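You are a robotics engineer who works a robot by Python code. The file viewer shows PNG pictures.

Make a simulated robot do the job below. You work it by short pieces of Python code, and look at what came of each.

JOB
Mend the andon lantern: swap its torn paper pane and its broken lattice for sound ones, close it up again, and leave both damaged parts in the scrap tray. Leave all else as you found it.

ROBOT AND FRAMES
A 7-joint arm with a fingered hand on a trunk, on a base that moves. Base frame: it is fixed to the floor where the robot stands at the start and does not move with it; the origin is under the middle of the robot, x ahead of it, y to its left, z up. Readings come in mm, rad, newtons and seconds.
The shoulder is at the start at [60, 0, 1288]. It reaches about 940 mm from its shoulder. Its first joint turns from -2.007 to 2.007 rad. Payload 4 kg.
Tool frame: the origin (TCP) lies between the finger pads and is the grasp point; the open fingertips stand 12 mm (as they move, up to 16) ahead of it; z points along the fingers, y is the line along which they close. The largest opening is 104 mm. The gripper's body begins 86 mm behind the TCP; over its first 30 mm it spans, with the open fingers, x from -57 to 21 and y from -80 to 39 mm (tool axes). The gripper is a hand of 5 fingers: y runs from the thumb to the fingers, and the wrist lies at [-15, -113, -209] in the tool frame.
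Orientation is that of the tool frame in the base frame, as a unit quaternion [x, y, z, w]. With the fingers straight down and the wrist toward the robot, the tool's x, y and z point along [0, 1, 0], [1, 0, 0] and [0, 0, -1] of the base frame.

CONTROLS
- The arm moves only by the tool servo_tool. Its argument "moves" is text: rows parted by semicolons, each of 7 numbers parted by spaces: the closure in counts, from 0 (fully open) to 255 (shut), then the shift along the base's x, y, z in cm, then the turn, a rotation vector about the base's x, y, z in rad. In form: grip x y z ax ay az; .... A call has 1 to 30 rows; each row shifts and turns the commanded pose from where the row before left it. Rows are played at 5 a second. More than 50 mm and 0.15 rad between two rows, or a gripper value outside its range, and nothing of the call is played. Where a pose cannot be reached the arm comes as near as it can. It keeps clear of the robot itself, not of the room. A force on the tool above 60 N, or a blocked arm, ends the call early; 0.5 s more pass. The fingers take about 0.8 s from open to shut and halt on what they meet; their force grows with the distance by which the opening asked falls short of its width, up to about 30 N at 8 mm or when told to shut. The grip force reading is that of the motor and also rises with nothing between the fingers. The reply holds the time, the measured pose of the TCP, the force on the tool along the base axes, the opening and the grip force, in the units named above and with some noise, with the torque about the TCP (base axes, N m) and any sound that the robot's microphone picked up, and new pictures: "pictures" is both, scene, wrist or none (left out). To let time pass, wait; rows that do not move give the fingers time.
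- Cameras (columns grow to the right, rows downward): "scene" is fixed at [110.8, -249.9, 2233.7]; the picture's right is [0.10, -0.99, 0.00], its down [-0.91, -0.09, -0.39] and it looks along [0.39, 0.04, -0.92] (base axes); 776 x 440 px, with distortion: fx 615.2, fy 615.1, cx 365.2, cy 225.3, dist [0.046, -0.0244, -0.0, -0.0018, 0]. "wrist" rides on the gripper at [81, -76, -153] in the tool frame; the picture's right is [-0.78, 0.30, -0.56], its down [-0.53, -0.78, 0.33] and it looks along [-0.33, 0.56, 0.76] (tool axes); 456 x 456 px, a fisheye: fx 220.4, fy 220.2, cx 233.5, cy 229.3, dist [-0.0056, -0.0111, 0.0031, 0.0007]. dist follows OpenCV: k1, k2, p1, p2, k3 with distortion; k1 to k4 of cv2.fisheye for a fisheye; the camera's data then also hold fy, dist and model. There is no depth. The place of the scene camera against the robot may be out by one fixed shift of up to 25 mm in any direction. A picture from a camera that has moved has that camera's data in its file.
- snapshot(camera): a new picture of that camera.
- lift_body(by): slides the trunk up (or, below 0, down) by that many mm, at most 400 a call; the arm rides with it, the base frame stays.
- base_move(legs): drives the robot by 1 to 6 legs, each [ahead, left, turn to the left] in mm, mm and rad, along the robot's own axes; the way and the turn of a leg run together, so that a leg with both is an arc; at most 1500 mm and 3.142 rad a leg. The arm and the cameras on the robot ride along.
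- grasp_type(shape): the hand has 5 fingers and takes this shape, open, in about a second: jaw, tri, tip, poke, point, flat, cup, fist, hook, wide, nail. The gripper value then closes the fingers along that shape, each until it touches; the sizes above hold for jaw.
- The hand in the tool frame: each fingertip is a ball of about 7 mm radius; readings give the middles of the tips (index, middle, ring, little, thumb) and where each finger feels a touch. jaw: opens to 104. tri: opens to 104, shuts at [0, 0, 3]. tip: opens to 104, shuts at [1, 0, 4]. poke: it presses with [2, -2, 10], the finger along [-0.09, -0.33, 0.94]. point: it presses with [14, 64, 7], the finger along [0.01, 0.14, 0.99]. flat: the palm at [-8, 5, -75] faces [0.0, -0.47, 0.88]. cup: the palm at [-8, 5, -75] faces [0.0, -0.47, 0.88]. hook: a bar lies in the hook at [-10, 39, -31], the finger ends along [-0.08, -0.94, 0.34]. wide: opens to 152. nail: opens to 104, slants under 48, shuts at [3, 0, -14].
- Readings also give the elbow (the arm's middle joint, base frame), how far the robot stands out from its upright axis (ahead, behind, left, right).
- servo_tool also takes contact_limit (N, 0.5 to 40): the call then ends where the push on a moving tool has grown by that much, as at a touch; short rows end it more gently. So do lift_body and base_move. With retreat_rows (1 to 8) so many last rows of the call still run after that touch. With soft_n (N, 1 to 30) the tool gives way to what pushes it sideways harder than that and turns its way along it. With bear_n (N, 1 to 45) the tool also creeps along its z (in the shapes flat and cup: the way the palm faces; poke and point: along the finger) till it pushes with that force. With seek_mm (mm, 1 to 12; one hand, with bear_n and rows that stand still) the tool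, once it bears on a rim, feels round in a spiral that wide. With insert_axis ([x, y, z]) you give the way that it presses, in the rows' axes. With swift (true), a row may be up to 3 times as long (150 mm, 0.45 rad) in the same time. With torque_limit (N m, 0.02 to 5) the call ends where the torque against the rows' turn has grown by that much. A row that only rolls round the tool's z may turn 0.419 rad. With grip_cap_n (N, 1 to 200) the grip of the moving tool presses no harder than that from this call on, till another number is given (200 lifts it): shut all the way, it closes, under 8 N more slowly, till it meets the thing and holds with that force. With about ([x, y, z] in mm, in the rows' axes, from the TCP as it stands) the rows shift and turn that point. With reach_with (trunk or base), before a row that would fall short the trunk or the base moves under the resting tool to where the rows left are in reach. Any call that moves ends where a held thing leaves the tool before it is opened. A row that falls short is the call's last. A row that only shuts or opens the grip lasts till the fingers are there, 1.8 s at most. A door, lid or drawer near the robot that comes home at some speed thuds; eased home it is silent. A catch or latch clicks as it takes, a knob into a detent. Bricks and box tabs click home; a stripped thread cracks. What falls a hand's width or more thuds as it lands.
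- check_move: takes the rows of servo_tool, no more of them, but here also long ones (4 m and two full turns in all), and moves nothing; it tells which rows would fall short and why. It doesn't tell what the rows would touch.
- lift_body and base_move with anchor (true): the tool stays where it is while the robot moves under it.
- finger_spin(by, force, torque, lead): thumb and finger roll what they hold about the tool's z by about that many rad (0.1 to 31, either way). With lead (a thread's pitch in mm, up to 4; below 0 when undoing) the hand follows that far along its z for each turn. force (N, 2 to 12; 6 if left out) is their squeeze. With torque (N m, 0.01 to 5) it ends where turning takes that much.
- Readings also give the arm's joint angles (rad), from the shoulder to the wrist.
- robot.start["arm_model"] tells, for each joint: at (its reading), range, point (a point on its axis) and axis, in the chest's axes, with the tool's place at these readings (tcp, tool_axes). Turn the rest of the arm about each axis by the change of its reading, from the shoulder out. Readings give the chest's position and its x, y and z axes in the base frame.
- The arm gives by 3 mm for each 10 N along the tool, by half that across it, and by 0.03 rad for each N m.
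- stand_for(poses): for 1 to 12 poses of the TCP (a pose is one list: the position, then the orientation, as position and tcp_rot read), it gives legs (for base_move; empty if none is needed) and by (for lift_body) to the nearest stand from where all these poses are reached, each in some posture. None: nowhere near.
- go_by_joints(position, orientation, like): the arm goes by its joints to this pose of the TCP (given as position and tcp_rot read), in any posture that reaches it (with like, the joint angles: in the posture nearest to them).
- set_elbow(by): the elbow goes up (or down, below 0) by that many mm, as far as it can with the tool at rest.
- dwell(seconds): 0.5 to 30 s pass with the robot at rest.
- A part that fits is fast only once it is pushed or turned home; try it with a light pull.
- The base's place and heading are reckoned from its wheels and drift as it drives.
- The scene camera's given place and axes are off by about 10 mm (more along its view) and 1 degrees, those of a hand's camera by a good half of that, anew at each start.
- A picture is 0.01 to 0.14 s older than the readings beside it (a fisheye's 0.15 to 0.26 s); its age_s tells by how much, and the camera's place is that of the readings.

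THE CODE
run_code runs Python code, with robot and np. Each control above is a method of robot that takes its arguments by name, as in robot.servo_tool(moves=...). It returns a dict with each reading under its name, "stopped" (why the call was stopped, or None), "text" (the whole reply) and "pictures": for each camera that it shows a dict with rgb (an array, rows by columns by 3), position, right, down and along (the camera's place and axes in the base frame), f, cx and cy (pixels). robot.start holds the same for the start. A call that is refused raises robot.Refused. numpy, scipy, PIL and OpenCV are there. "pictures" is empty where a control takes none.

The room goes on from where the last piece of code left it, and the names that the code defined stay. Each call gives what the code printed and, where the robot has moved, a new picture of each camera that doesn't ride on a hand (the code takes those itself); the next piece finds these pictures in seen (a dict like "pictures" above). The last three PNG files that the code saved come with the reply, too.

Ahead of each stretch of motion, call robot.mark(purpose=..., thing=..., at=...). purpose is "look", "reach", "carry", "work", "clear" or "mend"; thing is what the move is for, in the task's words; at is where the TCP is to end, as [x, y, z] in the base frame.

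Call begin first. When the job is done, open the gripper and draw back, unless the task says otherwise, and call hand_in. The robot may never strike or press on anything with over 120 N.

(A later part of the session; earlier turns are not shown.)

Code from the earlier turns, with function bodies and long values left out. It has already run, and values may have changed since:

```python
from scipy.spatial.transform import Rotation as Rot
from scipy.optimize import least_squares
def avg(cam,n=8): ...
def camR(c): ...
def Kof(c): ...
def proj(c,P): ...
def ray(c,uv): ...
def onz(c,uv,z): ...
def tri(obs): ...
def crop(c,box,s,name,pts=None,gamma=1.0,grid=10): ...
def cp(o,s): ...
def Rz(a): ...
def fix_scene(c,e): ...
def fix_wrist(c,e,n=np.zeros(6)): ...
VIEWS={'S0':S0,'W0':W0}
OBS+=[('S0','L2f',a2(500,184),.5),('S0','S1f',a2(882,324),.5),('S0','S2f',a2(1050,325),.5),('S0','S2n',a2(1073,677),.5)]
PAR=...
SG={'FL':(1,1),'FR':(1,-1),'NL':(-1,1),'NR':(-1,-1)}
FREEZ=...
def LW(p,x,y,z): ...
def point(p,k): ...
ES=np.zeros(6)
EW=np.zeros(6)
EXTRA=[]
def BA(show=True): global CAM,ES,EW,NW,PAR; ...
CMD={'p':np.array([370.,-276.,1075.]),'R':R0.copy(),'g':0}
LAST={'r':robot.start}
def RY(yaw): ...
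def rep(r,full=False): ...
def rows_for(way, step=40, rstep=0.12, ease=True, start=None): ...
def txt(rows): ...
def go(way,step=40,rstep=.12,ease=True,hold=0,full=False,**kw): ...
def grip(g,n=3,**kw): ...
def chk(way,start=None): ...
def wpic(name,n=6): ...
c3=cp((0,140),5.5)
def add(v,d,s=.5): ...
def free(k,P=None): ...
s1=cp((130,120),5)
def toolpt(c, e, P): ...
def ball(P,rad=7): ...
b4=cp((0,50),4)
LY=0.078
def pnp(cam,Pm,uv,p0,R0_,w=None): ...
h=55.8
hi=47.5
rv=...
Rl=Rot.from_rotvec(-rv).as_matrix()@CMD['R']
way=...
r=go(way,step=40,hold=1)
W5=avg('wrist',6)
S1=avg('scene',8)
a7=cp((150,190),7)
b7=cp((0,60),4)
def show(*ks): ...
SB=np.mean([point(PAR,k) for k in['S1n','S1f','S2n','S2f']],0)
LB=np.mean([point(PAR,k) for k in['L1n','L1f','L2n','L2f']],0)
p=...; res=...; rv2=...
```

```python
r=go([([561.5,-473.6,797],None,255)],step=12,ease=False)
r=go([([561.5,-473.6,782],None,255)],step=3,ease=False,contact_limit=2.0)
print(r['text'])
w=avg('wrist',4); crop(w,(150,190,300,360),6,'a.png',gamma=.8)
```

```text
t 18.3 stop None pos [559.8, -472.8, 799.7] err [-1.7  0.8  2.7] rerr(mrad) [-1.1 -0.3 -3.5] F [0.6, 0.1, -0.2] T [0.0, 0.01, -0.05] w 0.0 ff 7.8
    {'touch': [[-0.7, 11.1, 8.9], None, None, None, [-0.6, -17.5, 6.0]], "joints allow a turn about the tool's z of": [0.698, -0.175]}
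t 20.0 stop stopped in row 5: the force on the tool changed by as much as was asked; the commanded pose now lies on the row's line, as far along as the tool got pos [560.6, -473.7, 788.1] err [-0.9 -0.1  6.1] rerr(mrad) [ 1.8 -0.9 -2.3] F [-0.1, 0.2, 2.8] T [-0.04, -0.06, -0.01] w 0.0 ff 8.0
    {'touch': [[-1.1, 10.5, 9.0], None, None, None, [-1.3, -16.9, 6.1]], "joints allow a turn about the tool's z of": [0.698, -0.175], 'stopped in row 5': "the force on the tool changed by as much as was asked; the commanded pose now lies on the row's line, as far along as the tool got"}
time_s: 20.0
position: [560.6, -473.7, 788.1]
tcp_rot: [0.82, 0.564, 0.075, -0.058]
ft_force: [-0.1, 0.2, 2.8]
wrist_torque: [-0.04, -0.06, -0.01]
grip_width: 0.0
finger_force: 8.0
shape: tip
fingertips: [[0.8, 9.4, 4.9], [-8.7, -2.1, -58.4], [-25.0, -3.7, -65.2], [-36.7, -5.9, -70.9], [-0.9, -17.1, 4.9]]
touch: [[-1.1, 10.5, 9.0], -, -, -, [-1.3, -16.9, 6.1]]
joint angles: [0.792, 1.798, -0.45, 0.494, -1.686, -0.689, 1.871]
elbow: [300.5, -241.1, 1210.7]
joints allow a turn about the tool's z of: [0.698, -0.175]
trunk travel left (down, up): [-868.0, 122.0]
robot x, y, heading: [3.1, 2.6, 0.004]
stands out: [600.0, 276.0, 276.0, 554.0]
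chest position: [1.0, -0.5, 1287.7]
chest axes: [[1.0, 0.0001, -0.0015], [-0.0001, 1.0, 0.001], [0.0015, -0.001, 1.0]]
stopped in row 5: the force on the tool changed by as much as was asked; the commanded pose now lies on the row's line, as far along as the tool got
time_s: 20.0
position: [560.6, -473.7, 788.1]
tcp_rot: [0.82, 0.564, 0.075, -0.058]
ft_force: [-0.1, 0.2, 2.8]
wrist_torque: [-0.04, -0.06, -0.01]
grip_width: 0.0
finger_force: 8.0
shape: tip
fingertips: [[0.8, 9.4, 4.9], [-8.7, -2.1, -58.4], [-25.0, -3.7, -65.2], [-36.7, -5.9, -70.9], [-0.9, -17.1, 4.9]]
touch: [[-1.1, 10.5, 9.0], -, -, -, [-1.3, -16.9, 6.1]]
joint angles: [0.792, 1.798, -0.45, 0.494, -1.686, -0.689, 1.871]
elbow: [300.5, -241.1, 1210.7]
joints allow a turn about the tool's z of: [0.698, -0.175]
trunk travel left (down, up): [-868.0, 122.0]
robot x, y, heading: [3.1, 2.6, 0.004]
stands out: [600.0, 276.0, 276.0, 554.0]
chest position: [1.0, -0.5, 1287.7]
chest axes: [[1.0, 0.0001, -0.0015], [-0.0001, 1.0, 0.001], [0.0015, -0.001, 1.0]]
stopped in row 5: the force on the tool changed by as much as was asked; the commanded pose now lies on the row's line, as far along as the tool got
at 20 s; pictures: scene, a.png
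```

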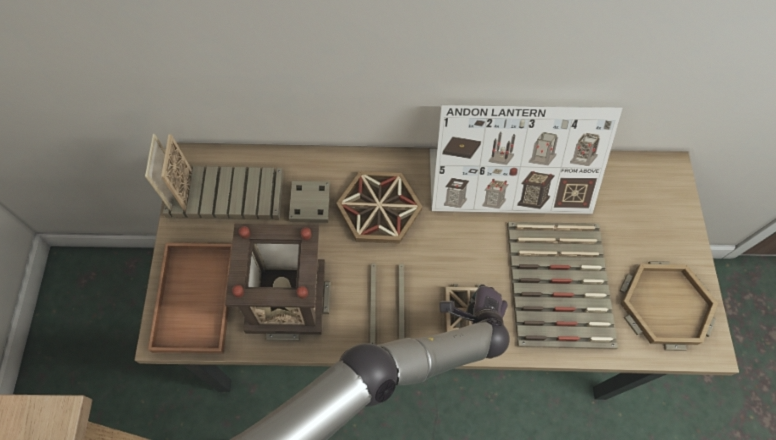

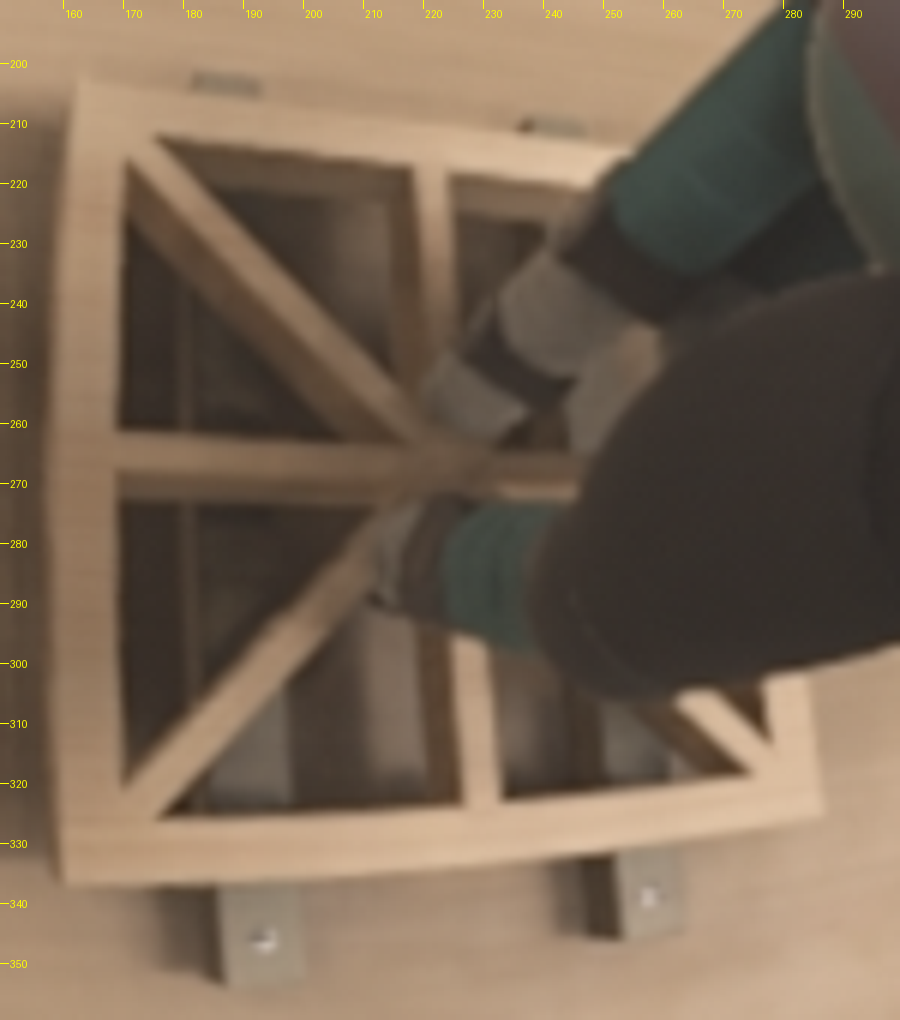

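```python
AM=robot.start['arm_model']; QA=np.array(AM['at']); QR=np.array(AM['range']); AP=np.array(AM['point']); AX=np.array(AM['axis']); AX/=np.linalg.norm(AX,axis=1)[:,None]
def fk(q):
    R=np.eye(3);t=np.zeros(3);pts=[]
    for i in range(7):
        pts.append(R@AP[i]+t)
        Ri=Rot.from_rotvec(AX[i]*(q[i]-QA[i])).as_matrix(); ti=AP[i]-Ri@AP[i]
        t=R@ti+t; R=R@Ri
    return R@np.array(AM['tcp'])+t, R@np.array(AM['tool_axes']).T, pts
def ik(p,R,chest,q0=None,n=1):
    best=None; rng=np.random.default_rng(0); mid=QR.mean(1); half=(QR[:,1]-QR[:,0])/2
    for j in range(n):
        s0=np.array(q0) if (q0 is not None and j==0) else mid+half*rng.uniform(-.6,.6,7)
        def f(q):
            a,B,_=fk(q); return np.r_[(a+chest-p),300*Rot.from_matrix(B@R.T).as_rotvec(),1.5*((q-mid)/half)**3]
        s=least_squares(f,np.clip(s0,QR[:,0]+1e-3,QR[:,1]-1e-3),bounds=(QR[:,0],QR[:,1]),max_nfev=60)
        if best is None or s.cost<best.cost: best=s
    q=best.x; return q,np.linalg.norm(best.fun[:6]),np.min(np.minimum(q-QR[:,0],QR[:,1]-q)),fk(q)[2][3]+chest
r=LAST['r']; print(fk(r['joint angles'])[0]+r['chest position'],r['position'])
def Rt(ax,a): return Rot.from_rotvec(np.eye(3)['xyz'.index(ax)]*a).as_matrix()
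Sc=CAM['S0']
print('front edge',onz(Sc,[[140,361],[370,364],[735,371]],764))
print('tray',onz(Sc,[s1(182,618),s1(94,1152)],785), onz(CAM['W2'],[b4(88,594),b4(380,660),b4(327,1238)],785))
print('other table',onz(Sc,[[88,396],[0,394]],750),onz(Sc,[[88,396],[0,394]],900),tri([(Sc,np.array([88.,396])),(CAM['W1'],c3(127,918))]))
np.set_printoptions(precision=2)
for dx,dz,phi in [(0,-100,45),(80,0,28),(100,0,22),(100,-60,22),(130,-50,0)]:
    ch=np.array([dx,0,1288+dz]); f_=np.radians(phi)
    T=Rt('y',-f_)
    poses={'rackP':([806,315,955],RY(LY+np.pi/2)@T),'high':([482,-27,1210],RY(LY)@T),'high0':([482,-27,1210],RY(LY)),'low':([482,-27,980],RY(LY)@T),'lat':([560,-473,788],RY(LY-np.pi/8)),'cap':([690,-420,780],RY(LY)),
     'trayA':([500,215,835],Rt('y',-1.2)@RY(LY))}
    print(dx,dz,phi,(RY(LY+np.pi/2)@T)[:,2])
    for k,(p,R) in poses.items():
        q,e,m,el=ik(np.array(p),R,ch,QA,3); print('   ',k,q,round(e,1),round(m,2),el.round())
np.set_printoptions(precision=1)
```

```text
[ 558.9 -472.9  790.8] [560.6, -473.7, 788.1]
front edge [[  364.5   293.1   764. ]
 [  408.   -244.6   764. ]
 [  478.3 -1095.7   764. ]]
tray [[656.2 294.2 785. ]
 [387.8 272.6 785. ]] [[656.4 295.6 785. ]
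 [671.9 126.7 785. ]
 [401.8 103.6 785. ]]
other table [[277.5 396.  750. ]
 [264.3 595.3 750. ]] [[260.6 330.2 900. ]
 [248.8 509.2 900. ]] (array([301.1, 215.3, 876.4]), [array([ 63.5, -12.8]), array([-55.2,  -6.1])])
0 -100 45 [ 0.7   0.06 -0.71]
    rackP [-0.53  1.39 -0.67  0.74 -1.3  -0.76  0.58] 0.0 0.71 [ 356.  174. 1251.]
    high [ 1.07  0.28  1.55  2.05 -1.41  1.11  0.81] 0.0 0.59 [ 105.  -83. 1525.]
    high0 [-0.12 -0.04 -0.28  1.96  0.23  0.61 -0.39] 0.0 0.27 [  45.   -1. 1538.]
    low [-1.16  0.97 -0.97  2.19  1.08 -0.19 -0.84] 0.0 0.46 [ 174.  265. 1387.]
    lat [ 0.88  1.42  0.04  0.93  0.9   0.37 -1.36] 0.0 0.89 [ 279. -266. 1241.]
    cap [ 0.72  1.84  0.67  0.03 -0.09  0.85 -1.07] 9.9 0.0 [ 313. -221. 1094.]
    trayA [-1.37  1.84 -0.48  1.66  1.4  -1.43  0.36] 0.0 0.57 [ 127.  331. 1096.]
80 0 28 [ 0.47  0.04 -0.88]
    rackP [ 0.06  1.61  1.09  0.85 -0.72  0.5  -1.47] 0.0 0.81 [ 488.  -22. 1275.]
    high [ 1.34  0.65  1.85  2.4  -1.6   1.14  1.13] 0.0 0.26 [ 187. -204. 1568.]
    high0 [ 0.21 -0.11 -0.01  2.35  0.58  0.33 -0.79] 0.0 0.21 [ 102.    8. 1636.]
    low [-0.58  0.9  -0.35  2.39  0.51 -0.71 -0.3 ] 0.0 0.26 [ 367.  151. 1507.]
    lat [ 0.78  1.61 -0.37  0.96 -1.36 -0.58  1.2 ] 0.0 0.93 [ 387. -245. 1273.]
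    cap [ 0.86  1.89  0.45  0.29  0.26  0.66 -1.33] 0.0 0.26 [ 356. -252. 1179.]
    trayA [-1.45  2.06 -0.3   1.41  1.55 -1.59  0.28] 0.0 0.42 [ 176.  308. 1125.]
100 0 22 [ 0.37  0.03 -0.93]
    rackP [ 0.06  1.58  1.06  0.85 -0.65  0.58 -1.44] 0.0 0.82 [ 508.  -19. 1285.]
    high [ 1.42  0.85  1.98  2.44 -1.59  1.25  1.1 ] 0.0 0.21 [ 198. -260. 1519.]
    high0 [-1.31  0.84 -1.98  2.4   1.47  1.12 -1.47] 0.0 0.25 [ 227.  251. 1522.]
    low [-0.5   0.87 -0.34  2.46  0.31 -0.76 -0.15] 0.0 0.19 [ 394.  128. 1514.]
    lat [ 0.75  1.62 -0.47  1.02 -1.24 -0.65  1.15] 0.0 0.99 [ 414. -238. 1272.]
    cap [ 0.87  1.79  0.21  0.48  0.63  0.6  -1.5 ] 0.0 0.44 [ 379. -260. 1211.]
    trayA [-1.48  2.05 -0.26  1.43  1.57 -1.62  0.28] 0.0 0.39 [ 186.  310. 1126.]
100 -60 22 [ 0.37  0.03 -0.93]
    rackP [ 0.09  1.47  1.09  0.92 -0.68  0.63 -1.35] 0.0 0.88 [ 506.  -29. 1262.]
    high [-0.14 -0.31 -0.    2.33 -0.68  0.56  0.4 ] 0.2 0.0 [  51.  -14. 1561.]
    high0 [ 1.56  1.2   2.22  2.29 -1.34  1.32  0.86] 0.0 0.35 [ 163. -326. 1355.]
    low [-0.64  0.61 -0.51  2.52  0.29 -0.55 -0.2 ] 0.0 0.13 [ 320.  120. 1514.]
    lat [ 0.7   1.48 -0.52  1.17 -1.26 -0.71  1.18] 0.0 1.13 [ 426. -224. 1261.]
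    cap [ 0.94  1.61  0.34  0.71  0.44  0.54 -1.44] 0.0 0.68 [ 365. -282. 1215.]
    trayA [-1.5   1.9  -0.27  1.65  1.55 -1.6   0.35] 0.0 0.41 [ 181.  331. 1116.]
130 -50 0 [ 0.  0. -1.]
    rackP [-0.08  1.54  1.02  0.52 -0.42  1.11 -1.35] 0.0 0.49 [ 537.   30. 1247.]
    high [ 1.59  1.28  2.29  2.38 -1.34  1.39  0.89] 0.0 0.28 [ 182. -335. 1339.]
    high0 [ 1.59  1.28  2.29  2.38 -1.34  1.39  0.89] 0.0 0.28 [ 182. -335. 1339.]
    low [ 0.52  0.55  0.25  2.58 -0.22 -0.58 -0.2 ] 0.0 0.07 [ 348.  -91. 1536.]
    lat [ 0.74  1.48 -0.51  1.22 -1.22 -0.74  1.08] 0.0 1.18 [ 447. -234. 1271.]
    cap [ 0.66  1.6  -0.46  0.83 -1.58 -0.79  1.29] 0.0 0.79 [ 466. -213. 1227.]
    trayA [-1.55  1.91 -0.2   1.64  1.6  -1.65  0.34] 0.0 0.36 [ 197.  330. 1121.]
at 20 s; pictures: none, as the robot has not moved
```

```python
CMD['p']=np.array([561.5,-473.6,788.1])
robot.mark(purpose='clear',thing='top lattice on its rest',at=[555,-465,850])
r=grip(106,n=1)
r=go([([561.5,-473.6,815],None,106),([550,-455,880],RY(LY-.4),106)],step=30)
w=avg('wrist',4); crop(w,(100,150,330,400),4,'b.png',gamma=.8)
robot.mark(purpose='reach',thing='far right red cap of the lantern',at=[624,-82,1014])
r=robot.grasp_type(shape='tri'); CMD['g']=0; print(r['fingertips'])
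r=go([([520,-330,1010],None,60),([505,-200,1075],None,120)])
r=robot.base_move(legs=[[85,0,0]]); print(r['text'])
```

```text
t 21.3 stop None pos [559.9, -472.7, 789.4] err [-1.6  0.9  1.3] rerr(mrad) [ 0.7  0.7 -2.2] F [0.0, -0.1, -0.5] T [0.01, 0.01, -0.04] w 63.1 ff 0.1
    {'mean force': [0.19, 0.0, 0.17], "joints allow a turn about the tool's z of": [0.698, -0.175]}
   tips [[0.1, 38.6, 4.5], [-8.1, -2.2, -46.8], [-25.7, -7.2, -55.0], [-37.0, -8.3, -62.4], [0.2, -38.5, 2.5]]
t 23.0 stop None pos [549.8, -455.8, 880.8] err [-0.2 -0.8  0.8] rerr(mrad) [-2.3  3.2  1. ] F [0.3, -0.1, -0.7] T [0.01, 0.01, -0.02] w 62.1 ff 0.1
    {"joints allow a turn about the tool's z of": [0.524, -0.873]}
[[8.8, 56.5, 3.1], [-8.8, 53.3, 6.0], [-25.7, -7.2, -55.0], [-36.8, -9.3, -62.1], [-0.6, -58.9, 1.5]]
t 27.8 stop None pos [503.4, -199.8, 1076.1] err [-1.6  0.2  1.1] rerr(mrad) [-0.7  4.4  1. ] F [0.3, 0.4, -0.7] T [-0.02, 0.03, 0.04] w 53.8 ff 0.2
    {"joints allow a turn about the tool's z of": [3.665, -5.76]}
time_s: 29.3
position: [589.0, -200.2, 1074.0]
tcp_rot: [0.811, 0.585, -0.003, 0.0]
ft_force: [0.6, -0.1, 0.5]
wrist_torque: [-0.01, 0.02, 0.02]
grip_width: 55.0
finger_force: 0.0
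shape: tri
fingertips: [[6.9, 33.8, 4.3], [-8.9, 34.4, 3.5], [-25.7, -7.2, -55.0], [-36.8, -8.0, -61.7], [0.1, -35.0, 3.4]]
joint angles: [0.234, 0.597, -0.309, 2.009, -1.189, -0.255, 1.143]
elbow: [335.8, -45.5, 1581.0]
trunk travel left (down, up): [-868.0, 122.0]
robot x, y, heading: [82.1, 0.8, -0.003]
stands out: [569.0, 276.0, 276.0, 276.0]
chest position: [85.4, -0.1, 1287.4]
chest axes: [[1.0, 0.0003, -0.0019], [-0.0003, 1.0, -0.0001], [0.0019, 0.0001, 1.0]]
at 29 s; pictures: scene, b.png
```

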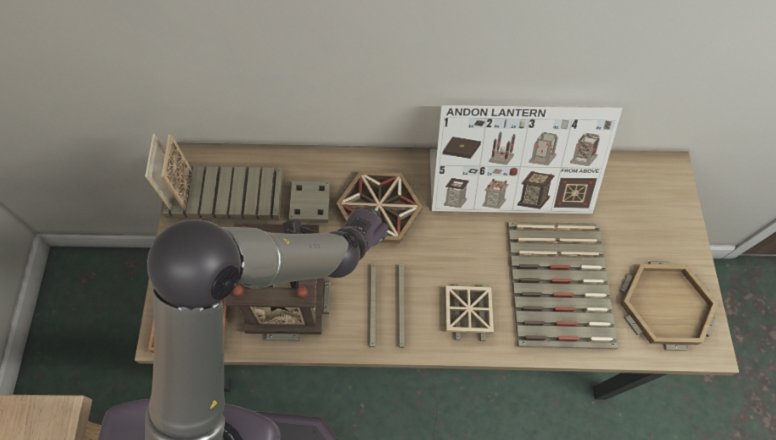

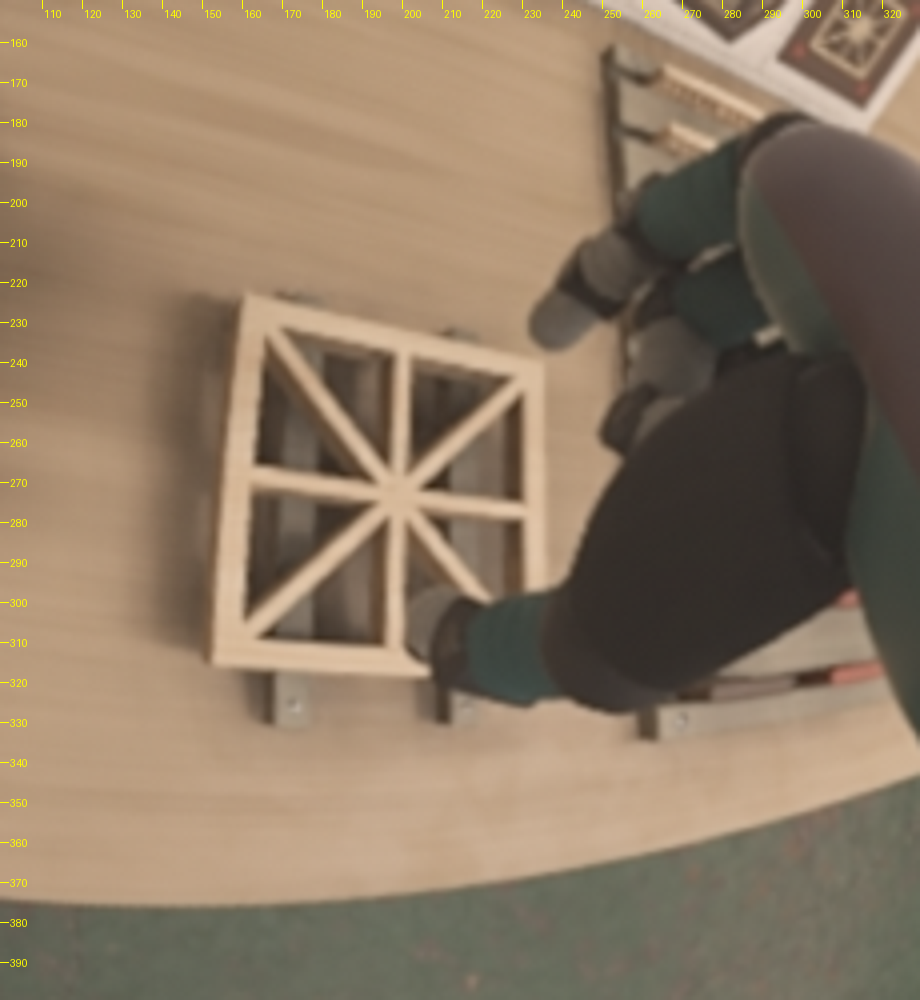

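```python
CMD['p']=np.array([590.2,-200.2,1074.5])
X0=avg('wrist',6)
r=go([([612,-120,1068],None,135),([624,-82.5,1048],None,140)],hold=1); print(r['fingertips'])
X1=avg('wrist',6)
ks=['capNL','capNR','capFL','capFR','topNL','topFL','topNR','topFR','hole1','hole2','hole3','hexC','sLn','sLf','sl3n','sl4n','L1f','L1n','screw1']
crop(X0,(10,130,250,370),5.5,'a.png',gamma=.75,pts=proj(fix_wrist(X0,EW),[point(PAR,k) for k in ks]))
crop(X1,(50,160,310,420),5,'b.png',gamma=.75,pts=proj(fix_wrist(X1,EW),[point(PAR,k) for k in ks]))
```

```text
t 30.9 stop None pos [621.2, -80.4, 1049.2] err [-2.8  2.1  1.2] rerr(mrad) [-4.   2.1  1. ] F [-0.6, 0.4, -0.4] T [0.01, -0.01, 0.02] w 48.0 ff 0.0
    {"joints allow a turn about the tool's z of": [3.316, -6.109]}
[[9.4, 31.1, 3.3], [-9.7, 30.4, 4.2], [-25.7, -7.2, -55.0], [-36.8, -8.0, -61.7], [0.0, -31.9, 3.5]]
at 31 s; pictures: scene, a.png, b.png
```

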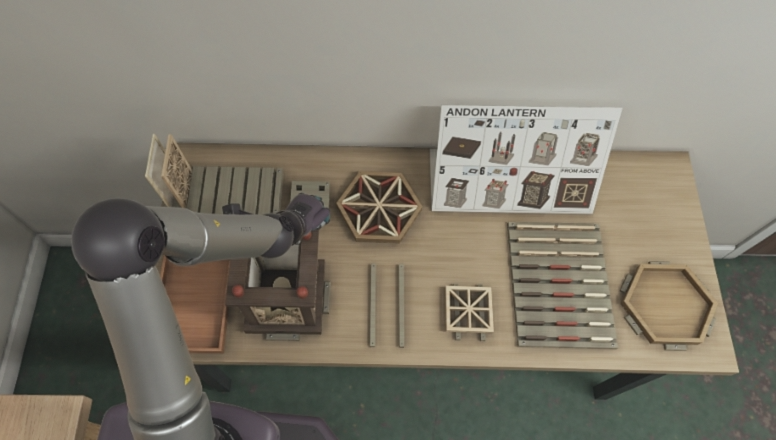

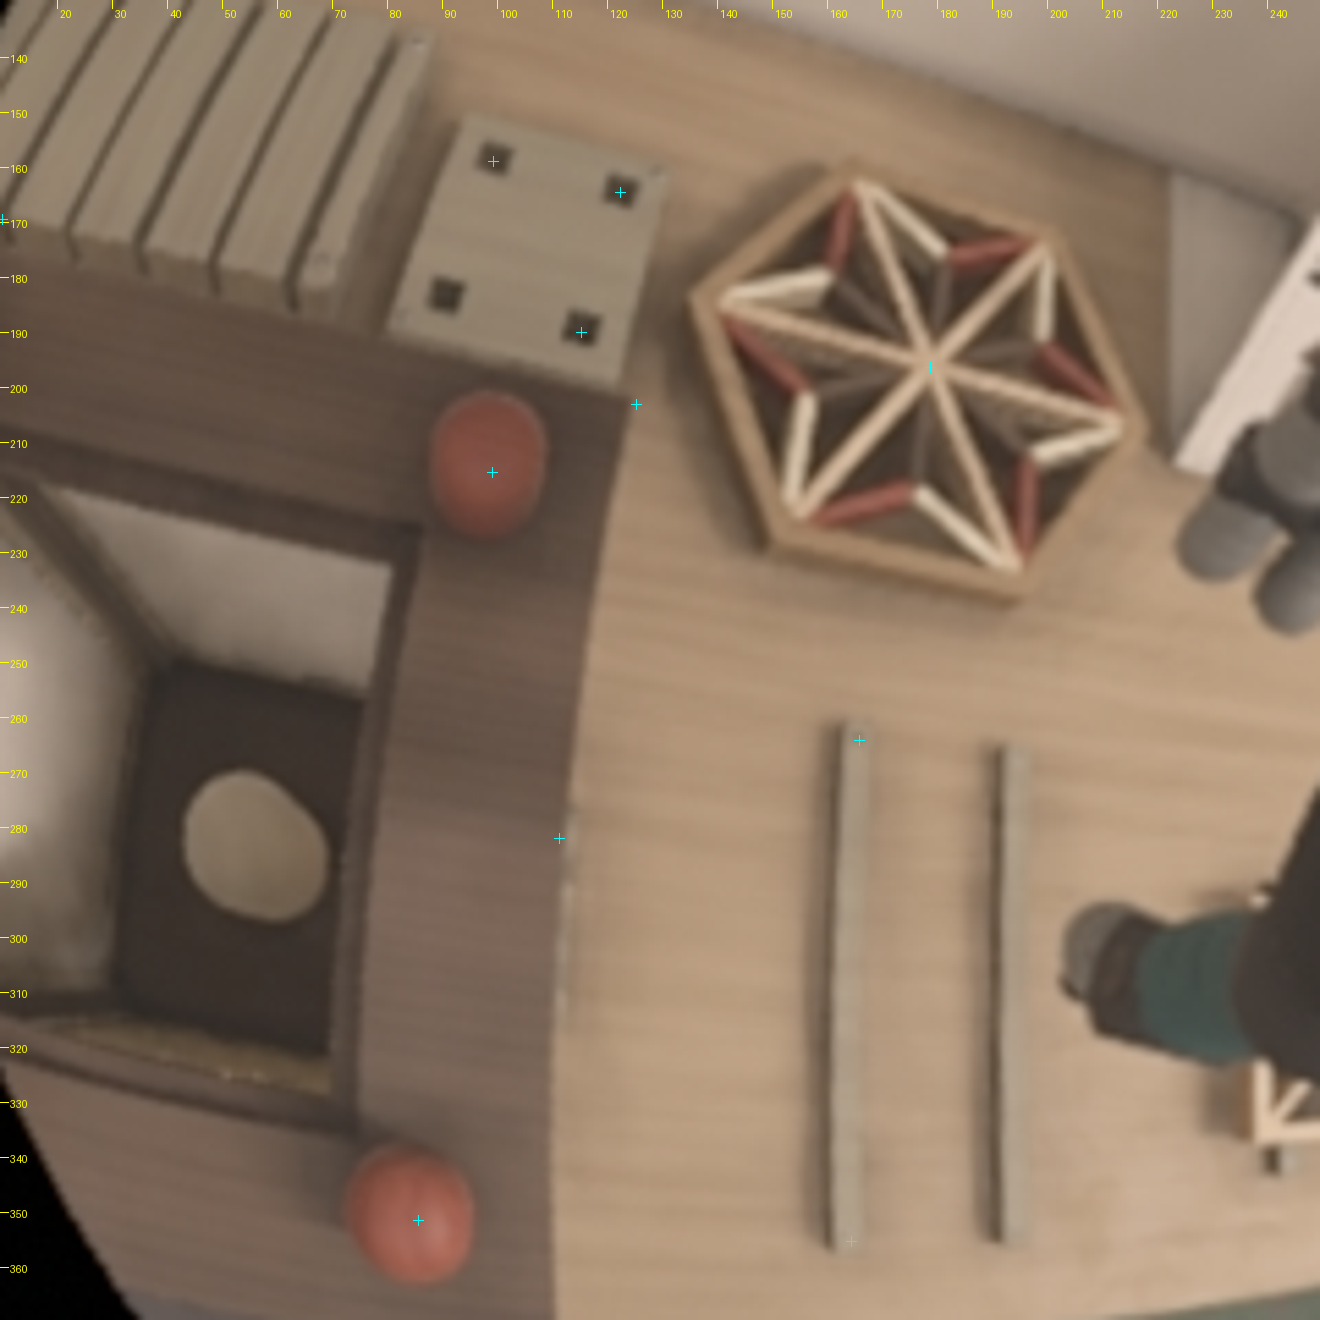

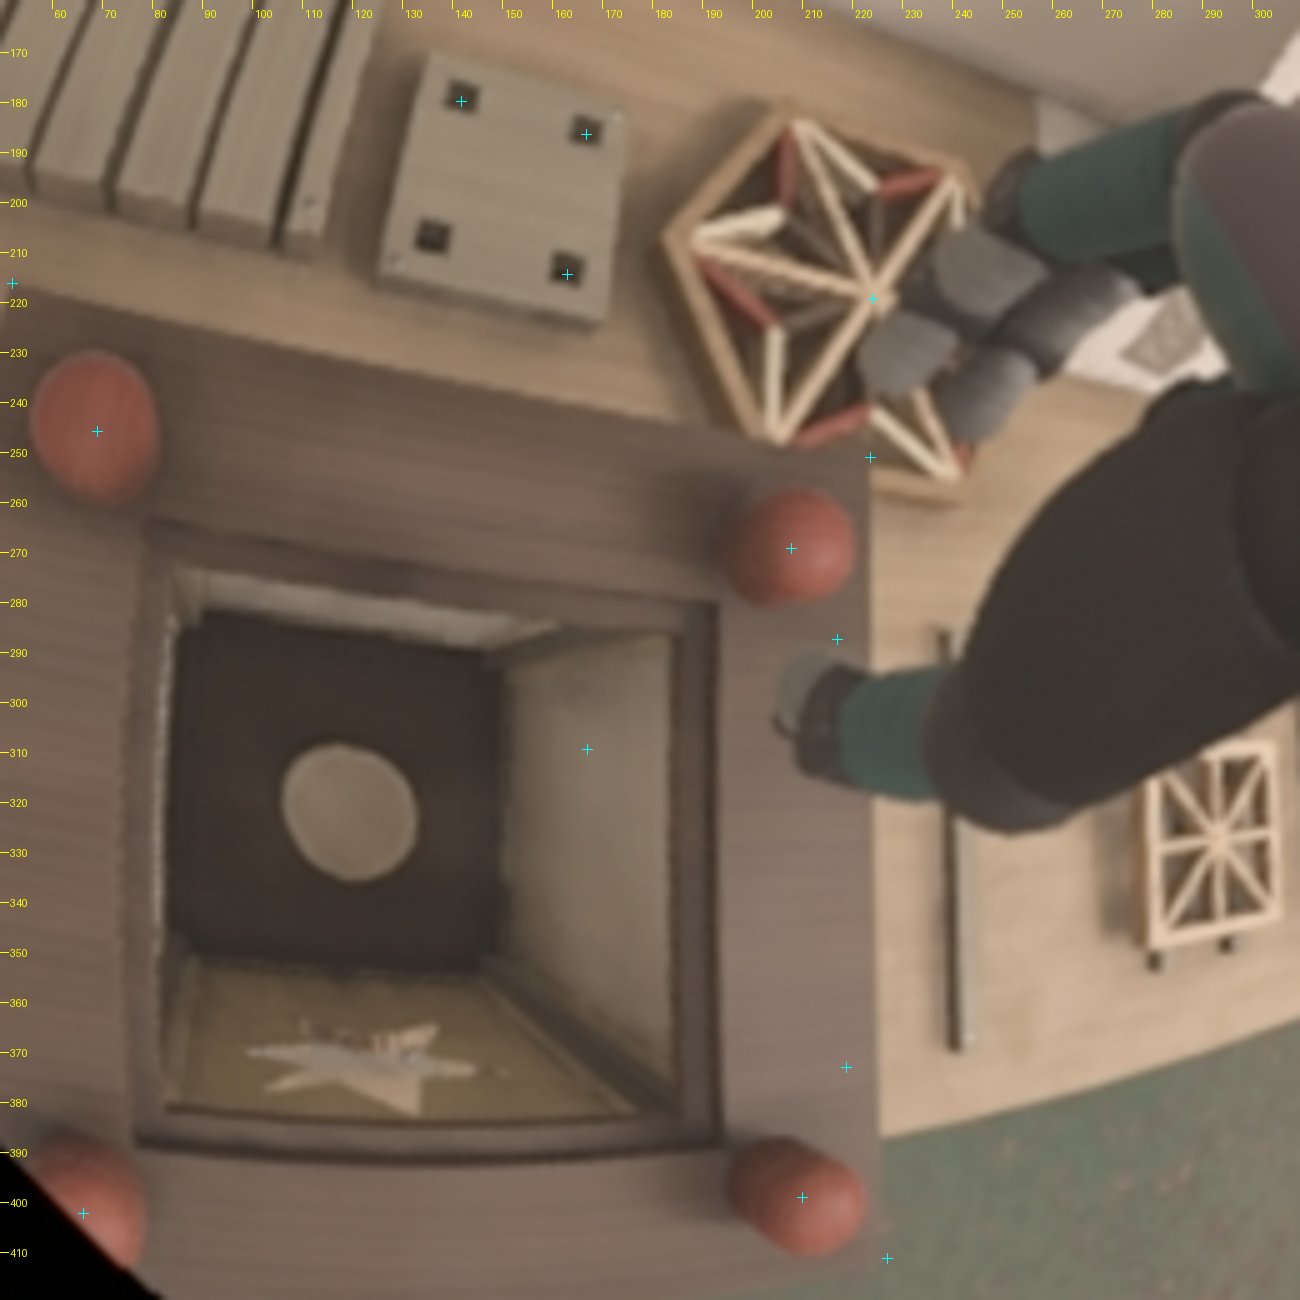

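```python
VIEWS['WX0']=X0;VIEWS['WX1']=X1
a8=cp((10,130),5.5);b8=cp((50,160),5)
add('WX0',dict(hole1=a8(581,328),hole2=a8(620,190),hole3=a8(493,158),hexC=a8(930,367),capFR=a8(488,464),capNR=a8(410,1213),topFR=a8(630,400),rscrew=a8(419,42),rebFR=a8(423,524),rebNR=a8(359,1136)))
add('WX1',dict(hole1=b8(567,269),hole2=b8(586,130),hole3=b8(461,97),hexC=b8(873,298),capFR=b8(789,546),capNR=b8(797,1196),capFL=b8(95,427),rebFR=b8(719,602),rebNR=b8(723,1146),rebNL=b8(133,1146),rebFL=b8(147,518)))
PAR.update(hr=57,odx=0,ody=0,odyaw=0)
_pt=point
def point(p,k):
    if k.startswith('reb'): s=SG[k[3:5]]; return LW(p,s[0]*p['hr'],s[1]*p['hr'],p['zt'])
    if k in XP: return XP[k](p)
    return _pt(p,k)
XP={}
OLD=['W0','W1','W2','W3','W5']
def drift(c,p):
    q=dict(c); R=Rz(p['odyaw']); q['position']=R@c['position']+[p['odx'],p['ody'],0]; q['right'],q['down'],q['along']=camR(c)@R.T; return q
def BA(show=False,res=True):
    global ES,EW,PAR,CAM,NW,SD
    keys=list(PAR); wv=[v for v in VIEWS if v[0]=='W']
    byv={v:[o for o in OBS if o[0]==v] for v in VIEWS}
    UV={v:np.array([o[2] for o in oo]) for v,oo in byv.items()}; SGM={v:np.array([o[3] for o in oo]) for v,oo in byv.items()}
    def un(x):
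        p=dict(zip(keys,x[12:12+len(keys)])); n=x[12+len(keys):].reshape(-1,6)
        cams={v:(fix_scene(c,x[:6]) if v[0]=='S' else fix_wrist(drift(c,p) if v in OLD else c,x[6:12],n[wv.index(v)])) for v,c in VIEWS.items()}
        return p,n,cams
    def f(x):
        p,n,cams=un(x); r=[]
        pts={k:point(p,k) for k in set(o[1] for o in OBS)}
        for v,oo in byv.items():
            if oo: r.append(((proj(cams[v],[pts[o[1]] for o in oo])-UV[v])/SGM[v][:,None]).ravel())
        r+=[x[:3]/16,x[3:6]/.014,x[6:9]/4,x[9:12]/.008,(n/np.array([.4,.4,.4,.002,.002,.002])).ravel(),np.array([p['odx']/2,p['ody']/2,p['odyaw']/.004])]
        r+=[np.atleast_1d(g(p,x[6:12])) for g in EXTRA]
        r.append((x[12:12+len(keys)]-x0[12:12+len(keys)])/300)
        return np.concatenate(r)
    x0=np.r_[ES,EW,[PAR[k] for k in keys],np.zeros(6*len(wv))]
    s=least_squares(f,x0,loss='soft_l1',f_scale=2,x_scale='jac',max_nfev=25)
    PAR,NW,CAM=un(s.x); ES=s.x[:6];EW=s.x[6:12]
    sd=np.sqrt(np.diag(np.linalg.pinv(s.jac.T@s.jac))); SD=dict(zip(keys,sd[12:]))
    print('cost',round(s.cost,1),'n',len(OBS),'EWsd',sd[6:9])
    if res:
        for v,k,uv,sg in OBS:
            e=proj(CAM[v],point(PAR,k))[0]-uv
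            if np.hypot(*e)>2.6*sg: print(v,k,e)
def show(*ks): print({k:(round(float(PAR[k]),4 if 'yaw' in k else 1),round(float(SD[k]),3 if 'yaw' in k else 1)) for k in ks},'EW',EW[:3],np.degrees(EW[3:]))
BA(); show('cx','cy','yaw','zl','zt','zc','hc','hr','ht','zb0','zbar','odx','ody','odyaw')
for k in SG: print(k,point(PAR,'cap'+k))
crop(X1,(185,215,265,325),11,'a.png',gamma=.7,pts=toolpt(X1,EW,sum([ball(r['fingertips'][i]) for i in (0,1,4)],[])))
```

```text
cost 69.8 n 146 EWsd [1.2 1.1 2.1]
W0 topNR [ 1.3 -0.3]
W0 screw2 [-1.7 -1.6]
W2 capNL [-1.1 -1.1]
{'cx': (552.9, 1.0), 'cy': (-21.0, 1.4), 'yaw': (0.0794, 0.003), 'zl': (1007.9, 2.0), 'zt': (998.9, 2.0), 'zc': (1009.8, 2.0), 'hc': (66.2, 0.2), 'hr': (55.8, 0.2), 'ht': (91.8, 0.2), 'zb0': (767.1, 3.8), 'zbar': (773.6, 2.5), 'odx': (0.4, 0.6), 'ody': (0.9, 1.1), 'odyaw': (-0.0002, 0.002)} EW [-6.3 -2.4  1.5] [ 0.2 -0.6 -0.2]
FL [ 613.7   50.3 1009.8]
FR [ 624.2  -81.7 1009.8]
NL [ 481.7   39.8 1009.8]
NR [ 492.2  -92.2 1009.8]
at 31 s; pictures: a.png
```

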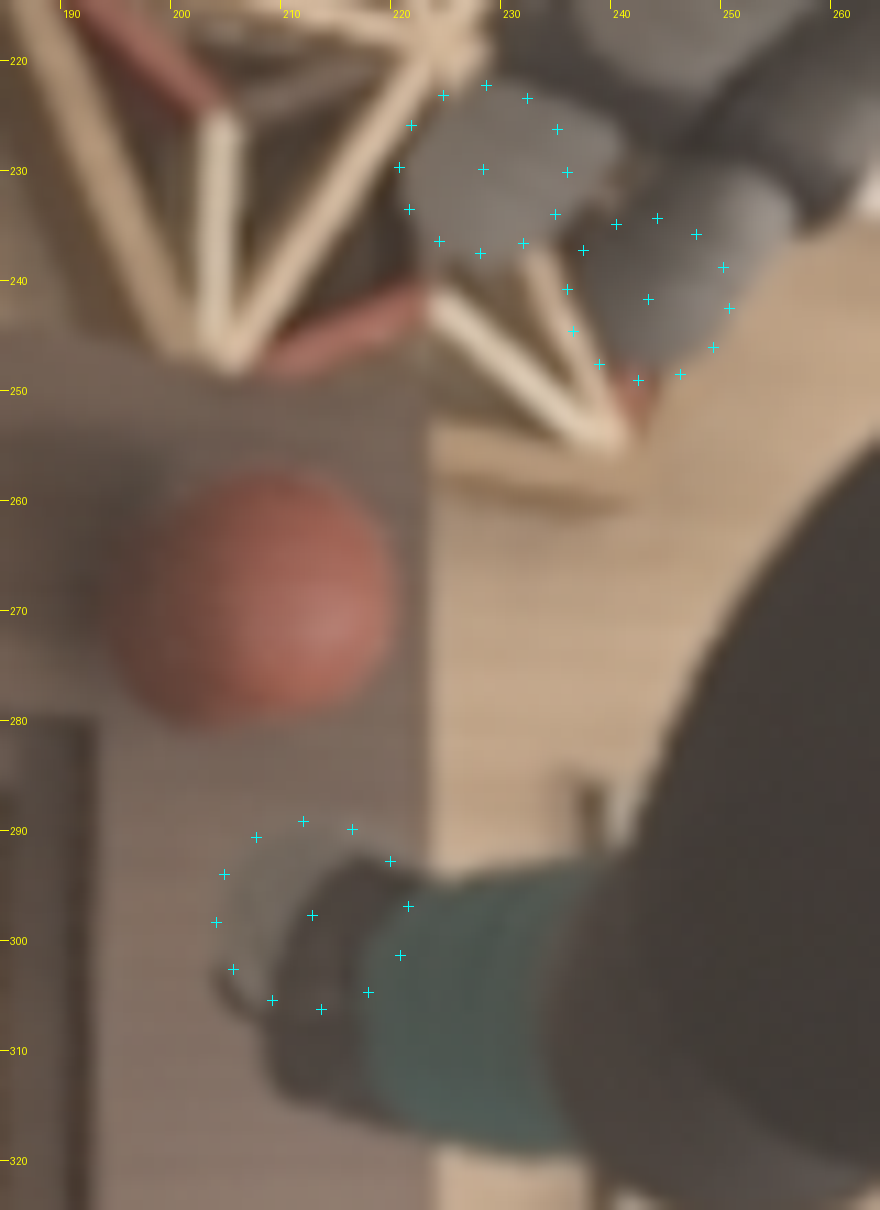

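```python
LY=0.079; RC=RY(LY-.4); CMD['R']=RY(0.078-.4)
CAP={k:point(PAR,'cap'+k) for k in SG}
def meas(): return np.array(LAST['r']['position'])
def err(): return meas()-CMD['p']
r=go([([624.7,-82.2,1026],RC,150)],step=12,ease=False)
e=err(); e[2]=1.5
r=go([(np.r_[CAP['FR'][:2],1014]-e*[.7,.7,1],None,150)],step=6,ease=False,contact_limit=4)
r=grip(255,n=3,grip_cap_n=14)
w=avg('wrist',4); crop(w,(170,200,290,330),8,'a.png',gamma=.75)
```

```text
t 31.8 stop None pos [623.1, -82.7, 1026.6] err [-1.6 -0.5  0.6] rerr(mrad) [-3.5  4.9  0. ] F [-0.2, 0.8, -0.4] T [0.0, 0.01, -0.02] w 42.2 ff 0.2
    {"joints allow a turn about the tool's z of": [3.316, -6.109]}
t 32.9 stop None pos [622.5, -81.0, 1012.2] err [-2.8  0.4 -0.3] rerr(mrad) [-4.   2.1  0. ] F [0.5, 0.0, -0.1] T [0.01, -0.02, -0.02] w 42.5 ff 0.0
    {"joints allow a turn about the tool's z of": [3.316, -6.109]}
t 36.1 stop None pos [622.6, -81.3, 1012.0] err [-2.7  0.1 -0.5] rerr(mrad) [-3.5  4.9  0. ] F [0.5, 0.3, 0.9] T [-0.03, -0.01, 0.01] w 13.1 ff 13.8
    {'mean force': [0.18, 0.06, 0.02], 'touch': [[4.7, 6.7, 3.0], [-7.9, 12.7, 4.2], None, None, [-0.2, -7.3, 2.3]], "joints allow a turn about the tool's z of": [3.316, -6.109]}
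   tips [[9.9, 11.1, 3.1], [-7.2, 17.1, 4.4], [-25.5, -4.8, -65.3], [-37.4, -6.0, -70.4], [0.2, -12.9, 3.4]]
at 36 s; pictures: scene, a.png
```

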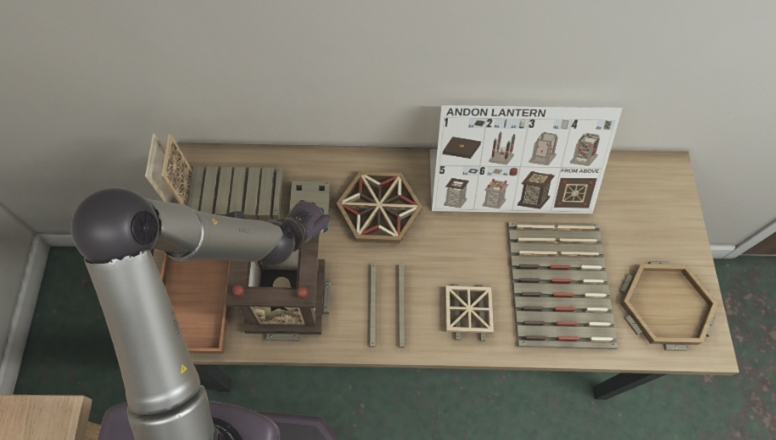

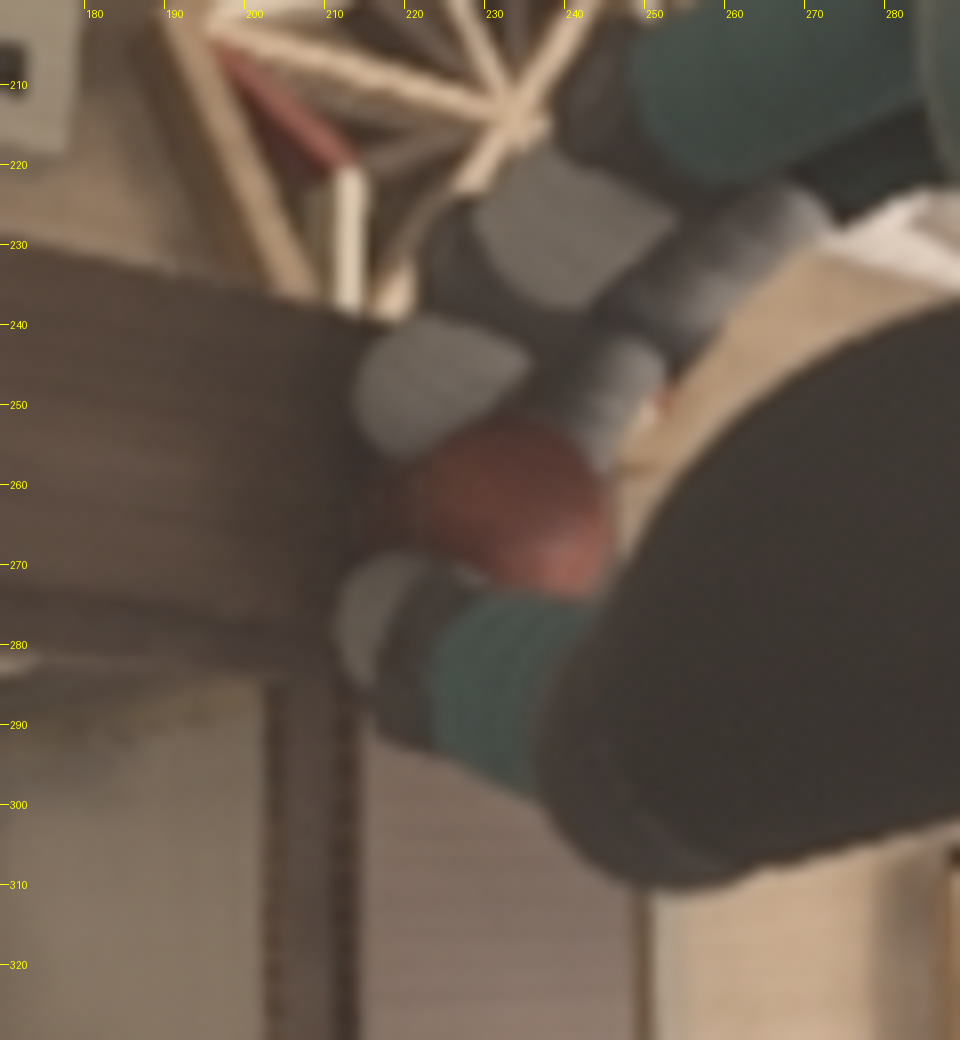

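```python
def circ(r):
    T=np.array(r['fingertips'])[[0,1,4]]; A=2*(T[1:,:2]-T[0,:2]); b=(T[1:,:2]**2).sum(1)-(T[0,:2]**2).sum(); c=np.linalg.solve(A,b); return c,np.linalg.norm(T[0,:2]-c),T[:,2].mean()
CAPLOG={'FR':dict(cmd=CMD['p'].copy(),meas=meas(),c=circ(LAST['r']),pic=w)}
print(circ(LAST['r']))
robot.mark(purpose='carry',thing='far right red cap to the table',at=[672,-466,778])
r=go([(CMD['p']+[0,0,8],None,255)],step=2.7,ease=False,contact_limit=9)
if not r['stopped']:
    r=go([(CMD['p']+[0,0,30],None,255)],step=10,ease=False,hold=1); print(circ(r))
w=avg('wrist',6); crop(w,(170,200,290,330),8,'a.png',gamma=.7); X2=w
```

```text
(array([-2.8,  2.3]), np.float64(15.466412281593113), np.float64(3.6333333333333333))
t 37.3 stop None pos [622.7, -80.6, 1021.5] err [-2.6  0.8  1. ] rerr(mrad) [-0.7  4.4  0. ] F [0.1, 0.3, -0.6] T [0.03, 0.0, 0.0] w 11.7 ff 14.3
    {'touch': [[5.6, 7.4, 4.1], [-8.4, 13.1, 3.0], None, None, [1.2, -4.9, 2.4]], "joints allow a turn about the tool's z of": [3.316, -6.109], 'heard': 'pop'}
t 38.5 stop None pos [622.4, -81.6, 1052.9] err [-2.9 -0.2  2.4] rerr(mrad) [-1.9  6.   0. ] F [-0.4, -0.1, 0.1] T [0.0, 0.03, -0.03] w 11.3 ff 13.9
    {'touch': [[4.8, 7.0, 5.4], [-7.1, 13.4, 3.9], None, None, [0.1, -5.9, 2.0]], "joints allow a turn about the tool's z of": [3.316, -6.109]}
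(array([-4.1,  3.9]), np.float64(13.323764668830398), np.float64(2.8000000000000003))
at 38 s; pictures: scene, a.png
```

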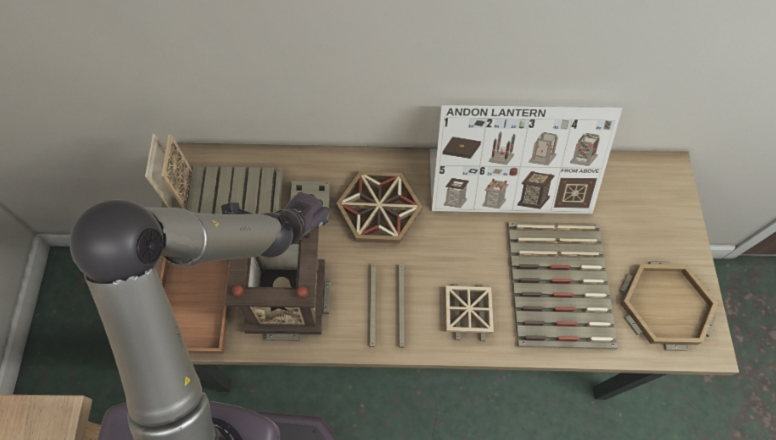

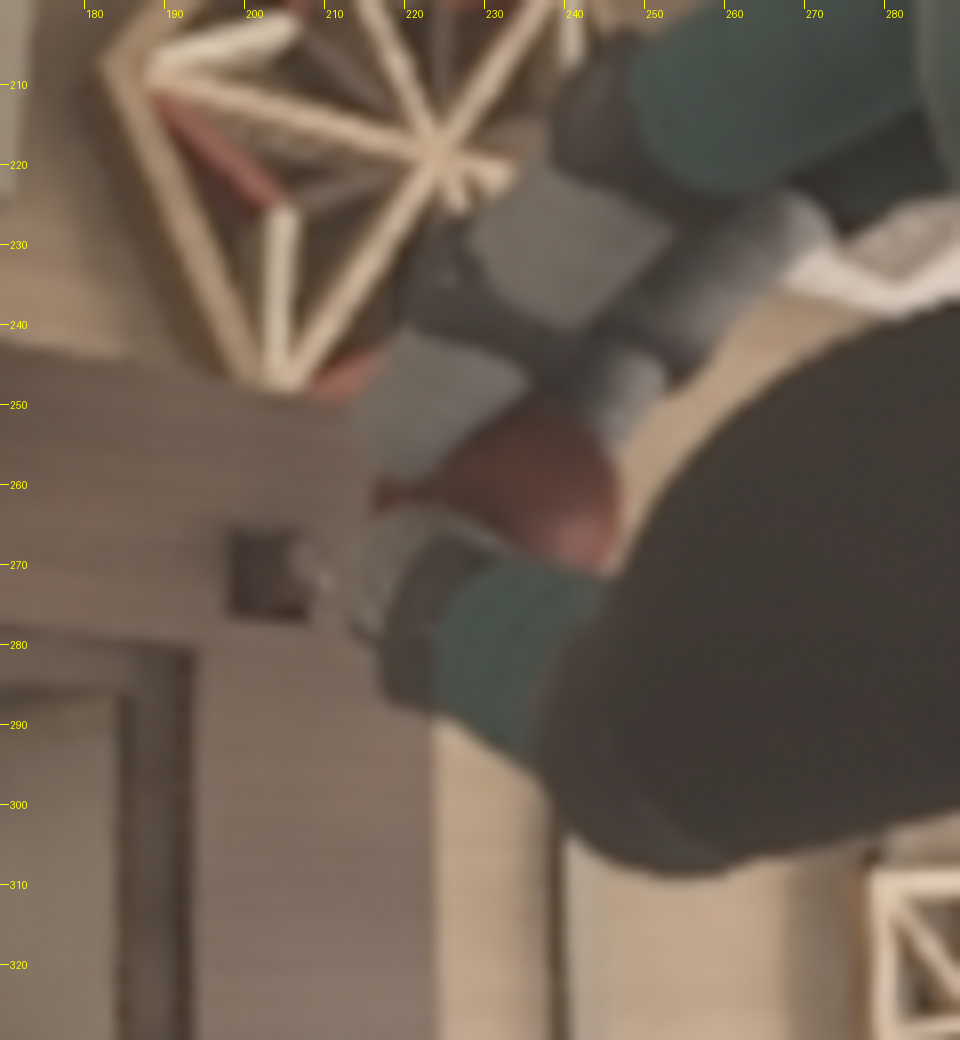

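```python
PL={'FR':[700,-325],'NR':[690,-367],'FL':[680,-409],'NL':[670,-451]}
robot.mark(purpose='carry',thing='far right red cap to the table',at=[700,-325,779])
way=[([645,-170,1048],None,255),([675,-270,960],None,255),([700,-325,850],None,255),([700,-325,795],None,255)]
r=go(way,grip_cap_n=8); print(circ(r),r['joint angles'])
w=avg('wrist',4); crop(w,(170,200,290,330),7,'a.png',gamma=.7)
r=go([([700,-325,768],None,255)],step=3.5,ease=False,contact_limit=2)
w=avg('wrist',4); crop(w,(170,200,290,330),7,'b.png',gamma=.7)
```

```text
t 42.2 stop None pos [696.5, -323.2, 795.9] err [-3.5  1.8  0.9] rerr(mrad) [-0.7  4.4  0. ] F [0.2, 0.3, -0.2] T [0.02, -0.03, -0.01] w 9.7 ff 8.0
    {'touch': [[5.2, 7.5, 2.9], [-9.1, 13.4, 4.3], None, None, [-1.5, -6.2, 0.8]], "joints allow a turn about the tool's z of": [1.745, -1.047]}
(array([-4.2,  2.9]), np.float64(14.123199196552306), np.float64(3.266666666666667)) [0.478, 1.524, -0.209, 1.08, -1.147, -0.291, 1.124]
t 44.6 stop stopped in row 8: the force on the tool changed by as much as was asked; the commanded pose now lies on the row's line, as far along as the tool got pos [696.6, -322.3, 771.6] err [-3.4  2.7  3.6] rerr(mrad) [-0.7  4.4  0. ] F [0.0, 0.5, 0.7] T [-0.01, -0.03, -0.02] w 11.7 ff 7.9
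    {'touch': [[4.1, 5.8, 1.2], [-9.1, 13.4, 5.2], None, None, [0.5, -6.1, 2.8]], "joints allow a turn about the tool's z of": [1.745, -0.873], 'stopped in row 8': "the force on the tool changed by as much as was asked; the commanded pose now lies on the row's line, as far along as the tool got"}
time_s: 44.6
position: [696.6, -322.3, 771.6]
tcp_rot: [0.811, 0.585, -0.002, -0.001]
ft_force: [0.0, 0.5, 0.7]
wrist_torque: [-0.01, -0.03, -0.02]
grip_width: 11.7
finger_force: 7.9
shape: tri
fingertips: [[8.9, 8.1, 3.5], [-10.5, 15.1, 4.4], [-24.7, -4.5, -65.2], [-35.8, -5.9, -69.5], [1.9, -9.9, 1.2]]
touch: [[4.1, 5.8, 1.2], [-9.1, 13.4, 5.2], -, -, [0.5, -6.1, 2.8]]
joint angles: [0.485, 1.59, -0.208, 1.012, -1.131, -0.284, 1.112]
elbow: [454.5, -162.5, 1278.3]
joints allow a turn about the tool's z of: [1.745, -0.873]
trunk travel left (down, up): [-864.0, 126.0]
robot x, y, heading: [82.3, 0.8, -0.003]
stands out: [665.0, 276.0, 276.0, 390.0]
chest position: [85.4, -1.4, 1284.8]
chest axes: [[1.0, 0.0003, -0.0019], [-0.0003, 1.0, 0.0005], [0.0019, -0.0005, 1.0]]
stopped in row 8: the force on the tool changed by as much as was asked; the commanded pose now lies on the row's line, as far along as the tool got
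at 45 s; pictures: scene, a.png, b.png
```

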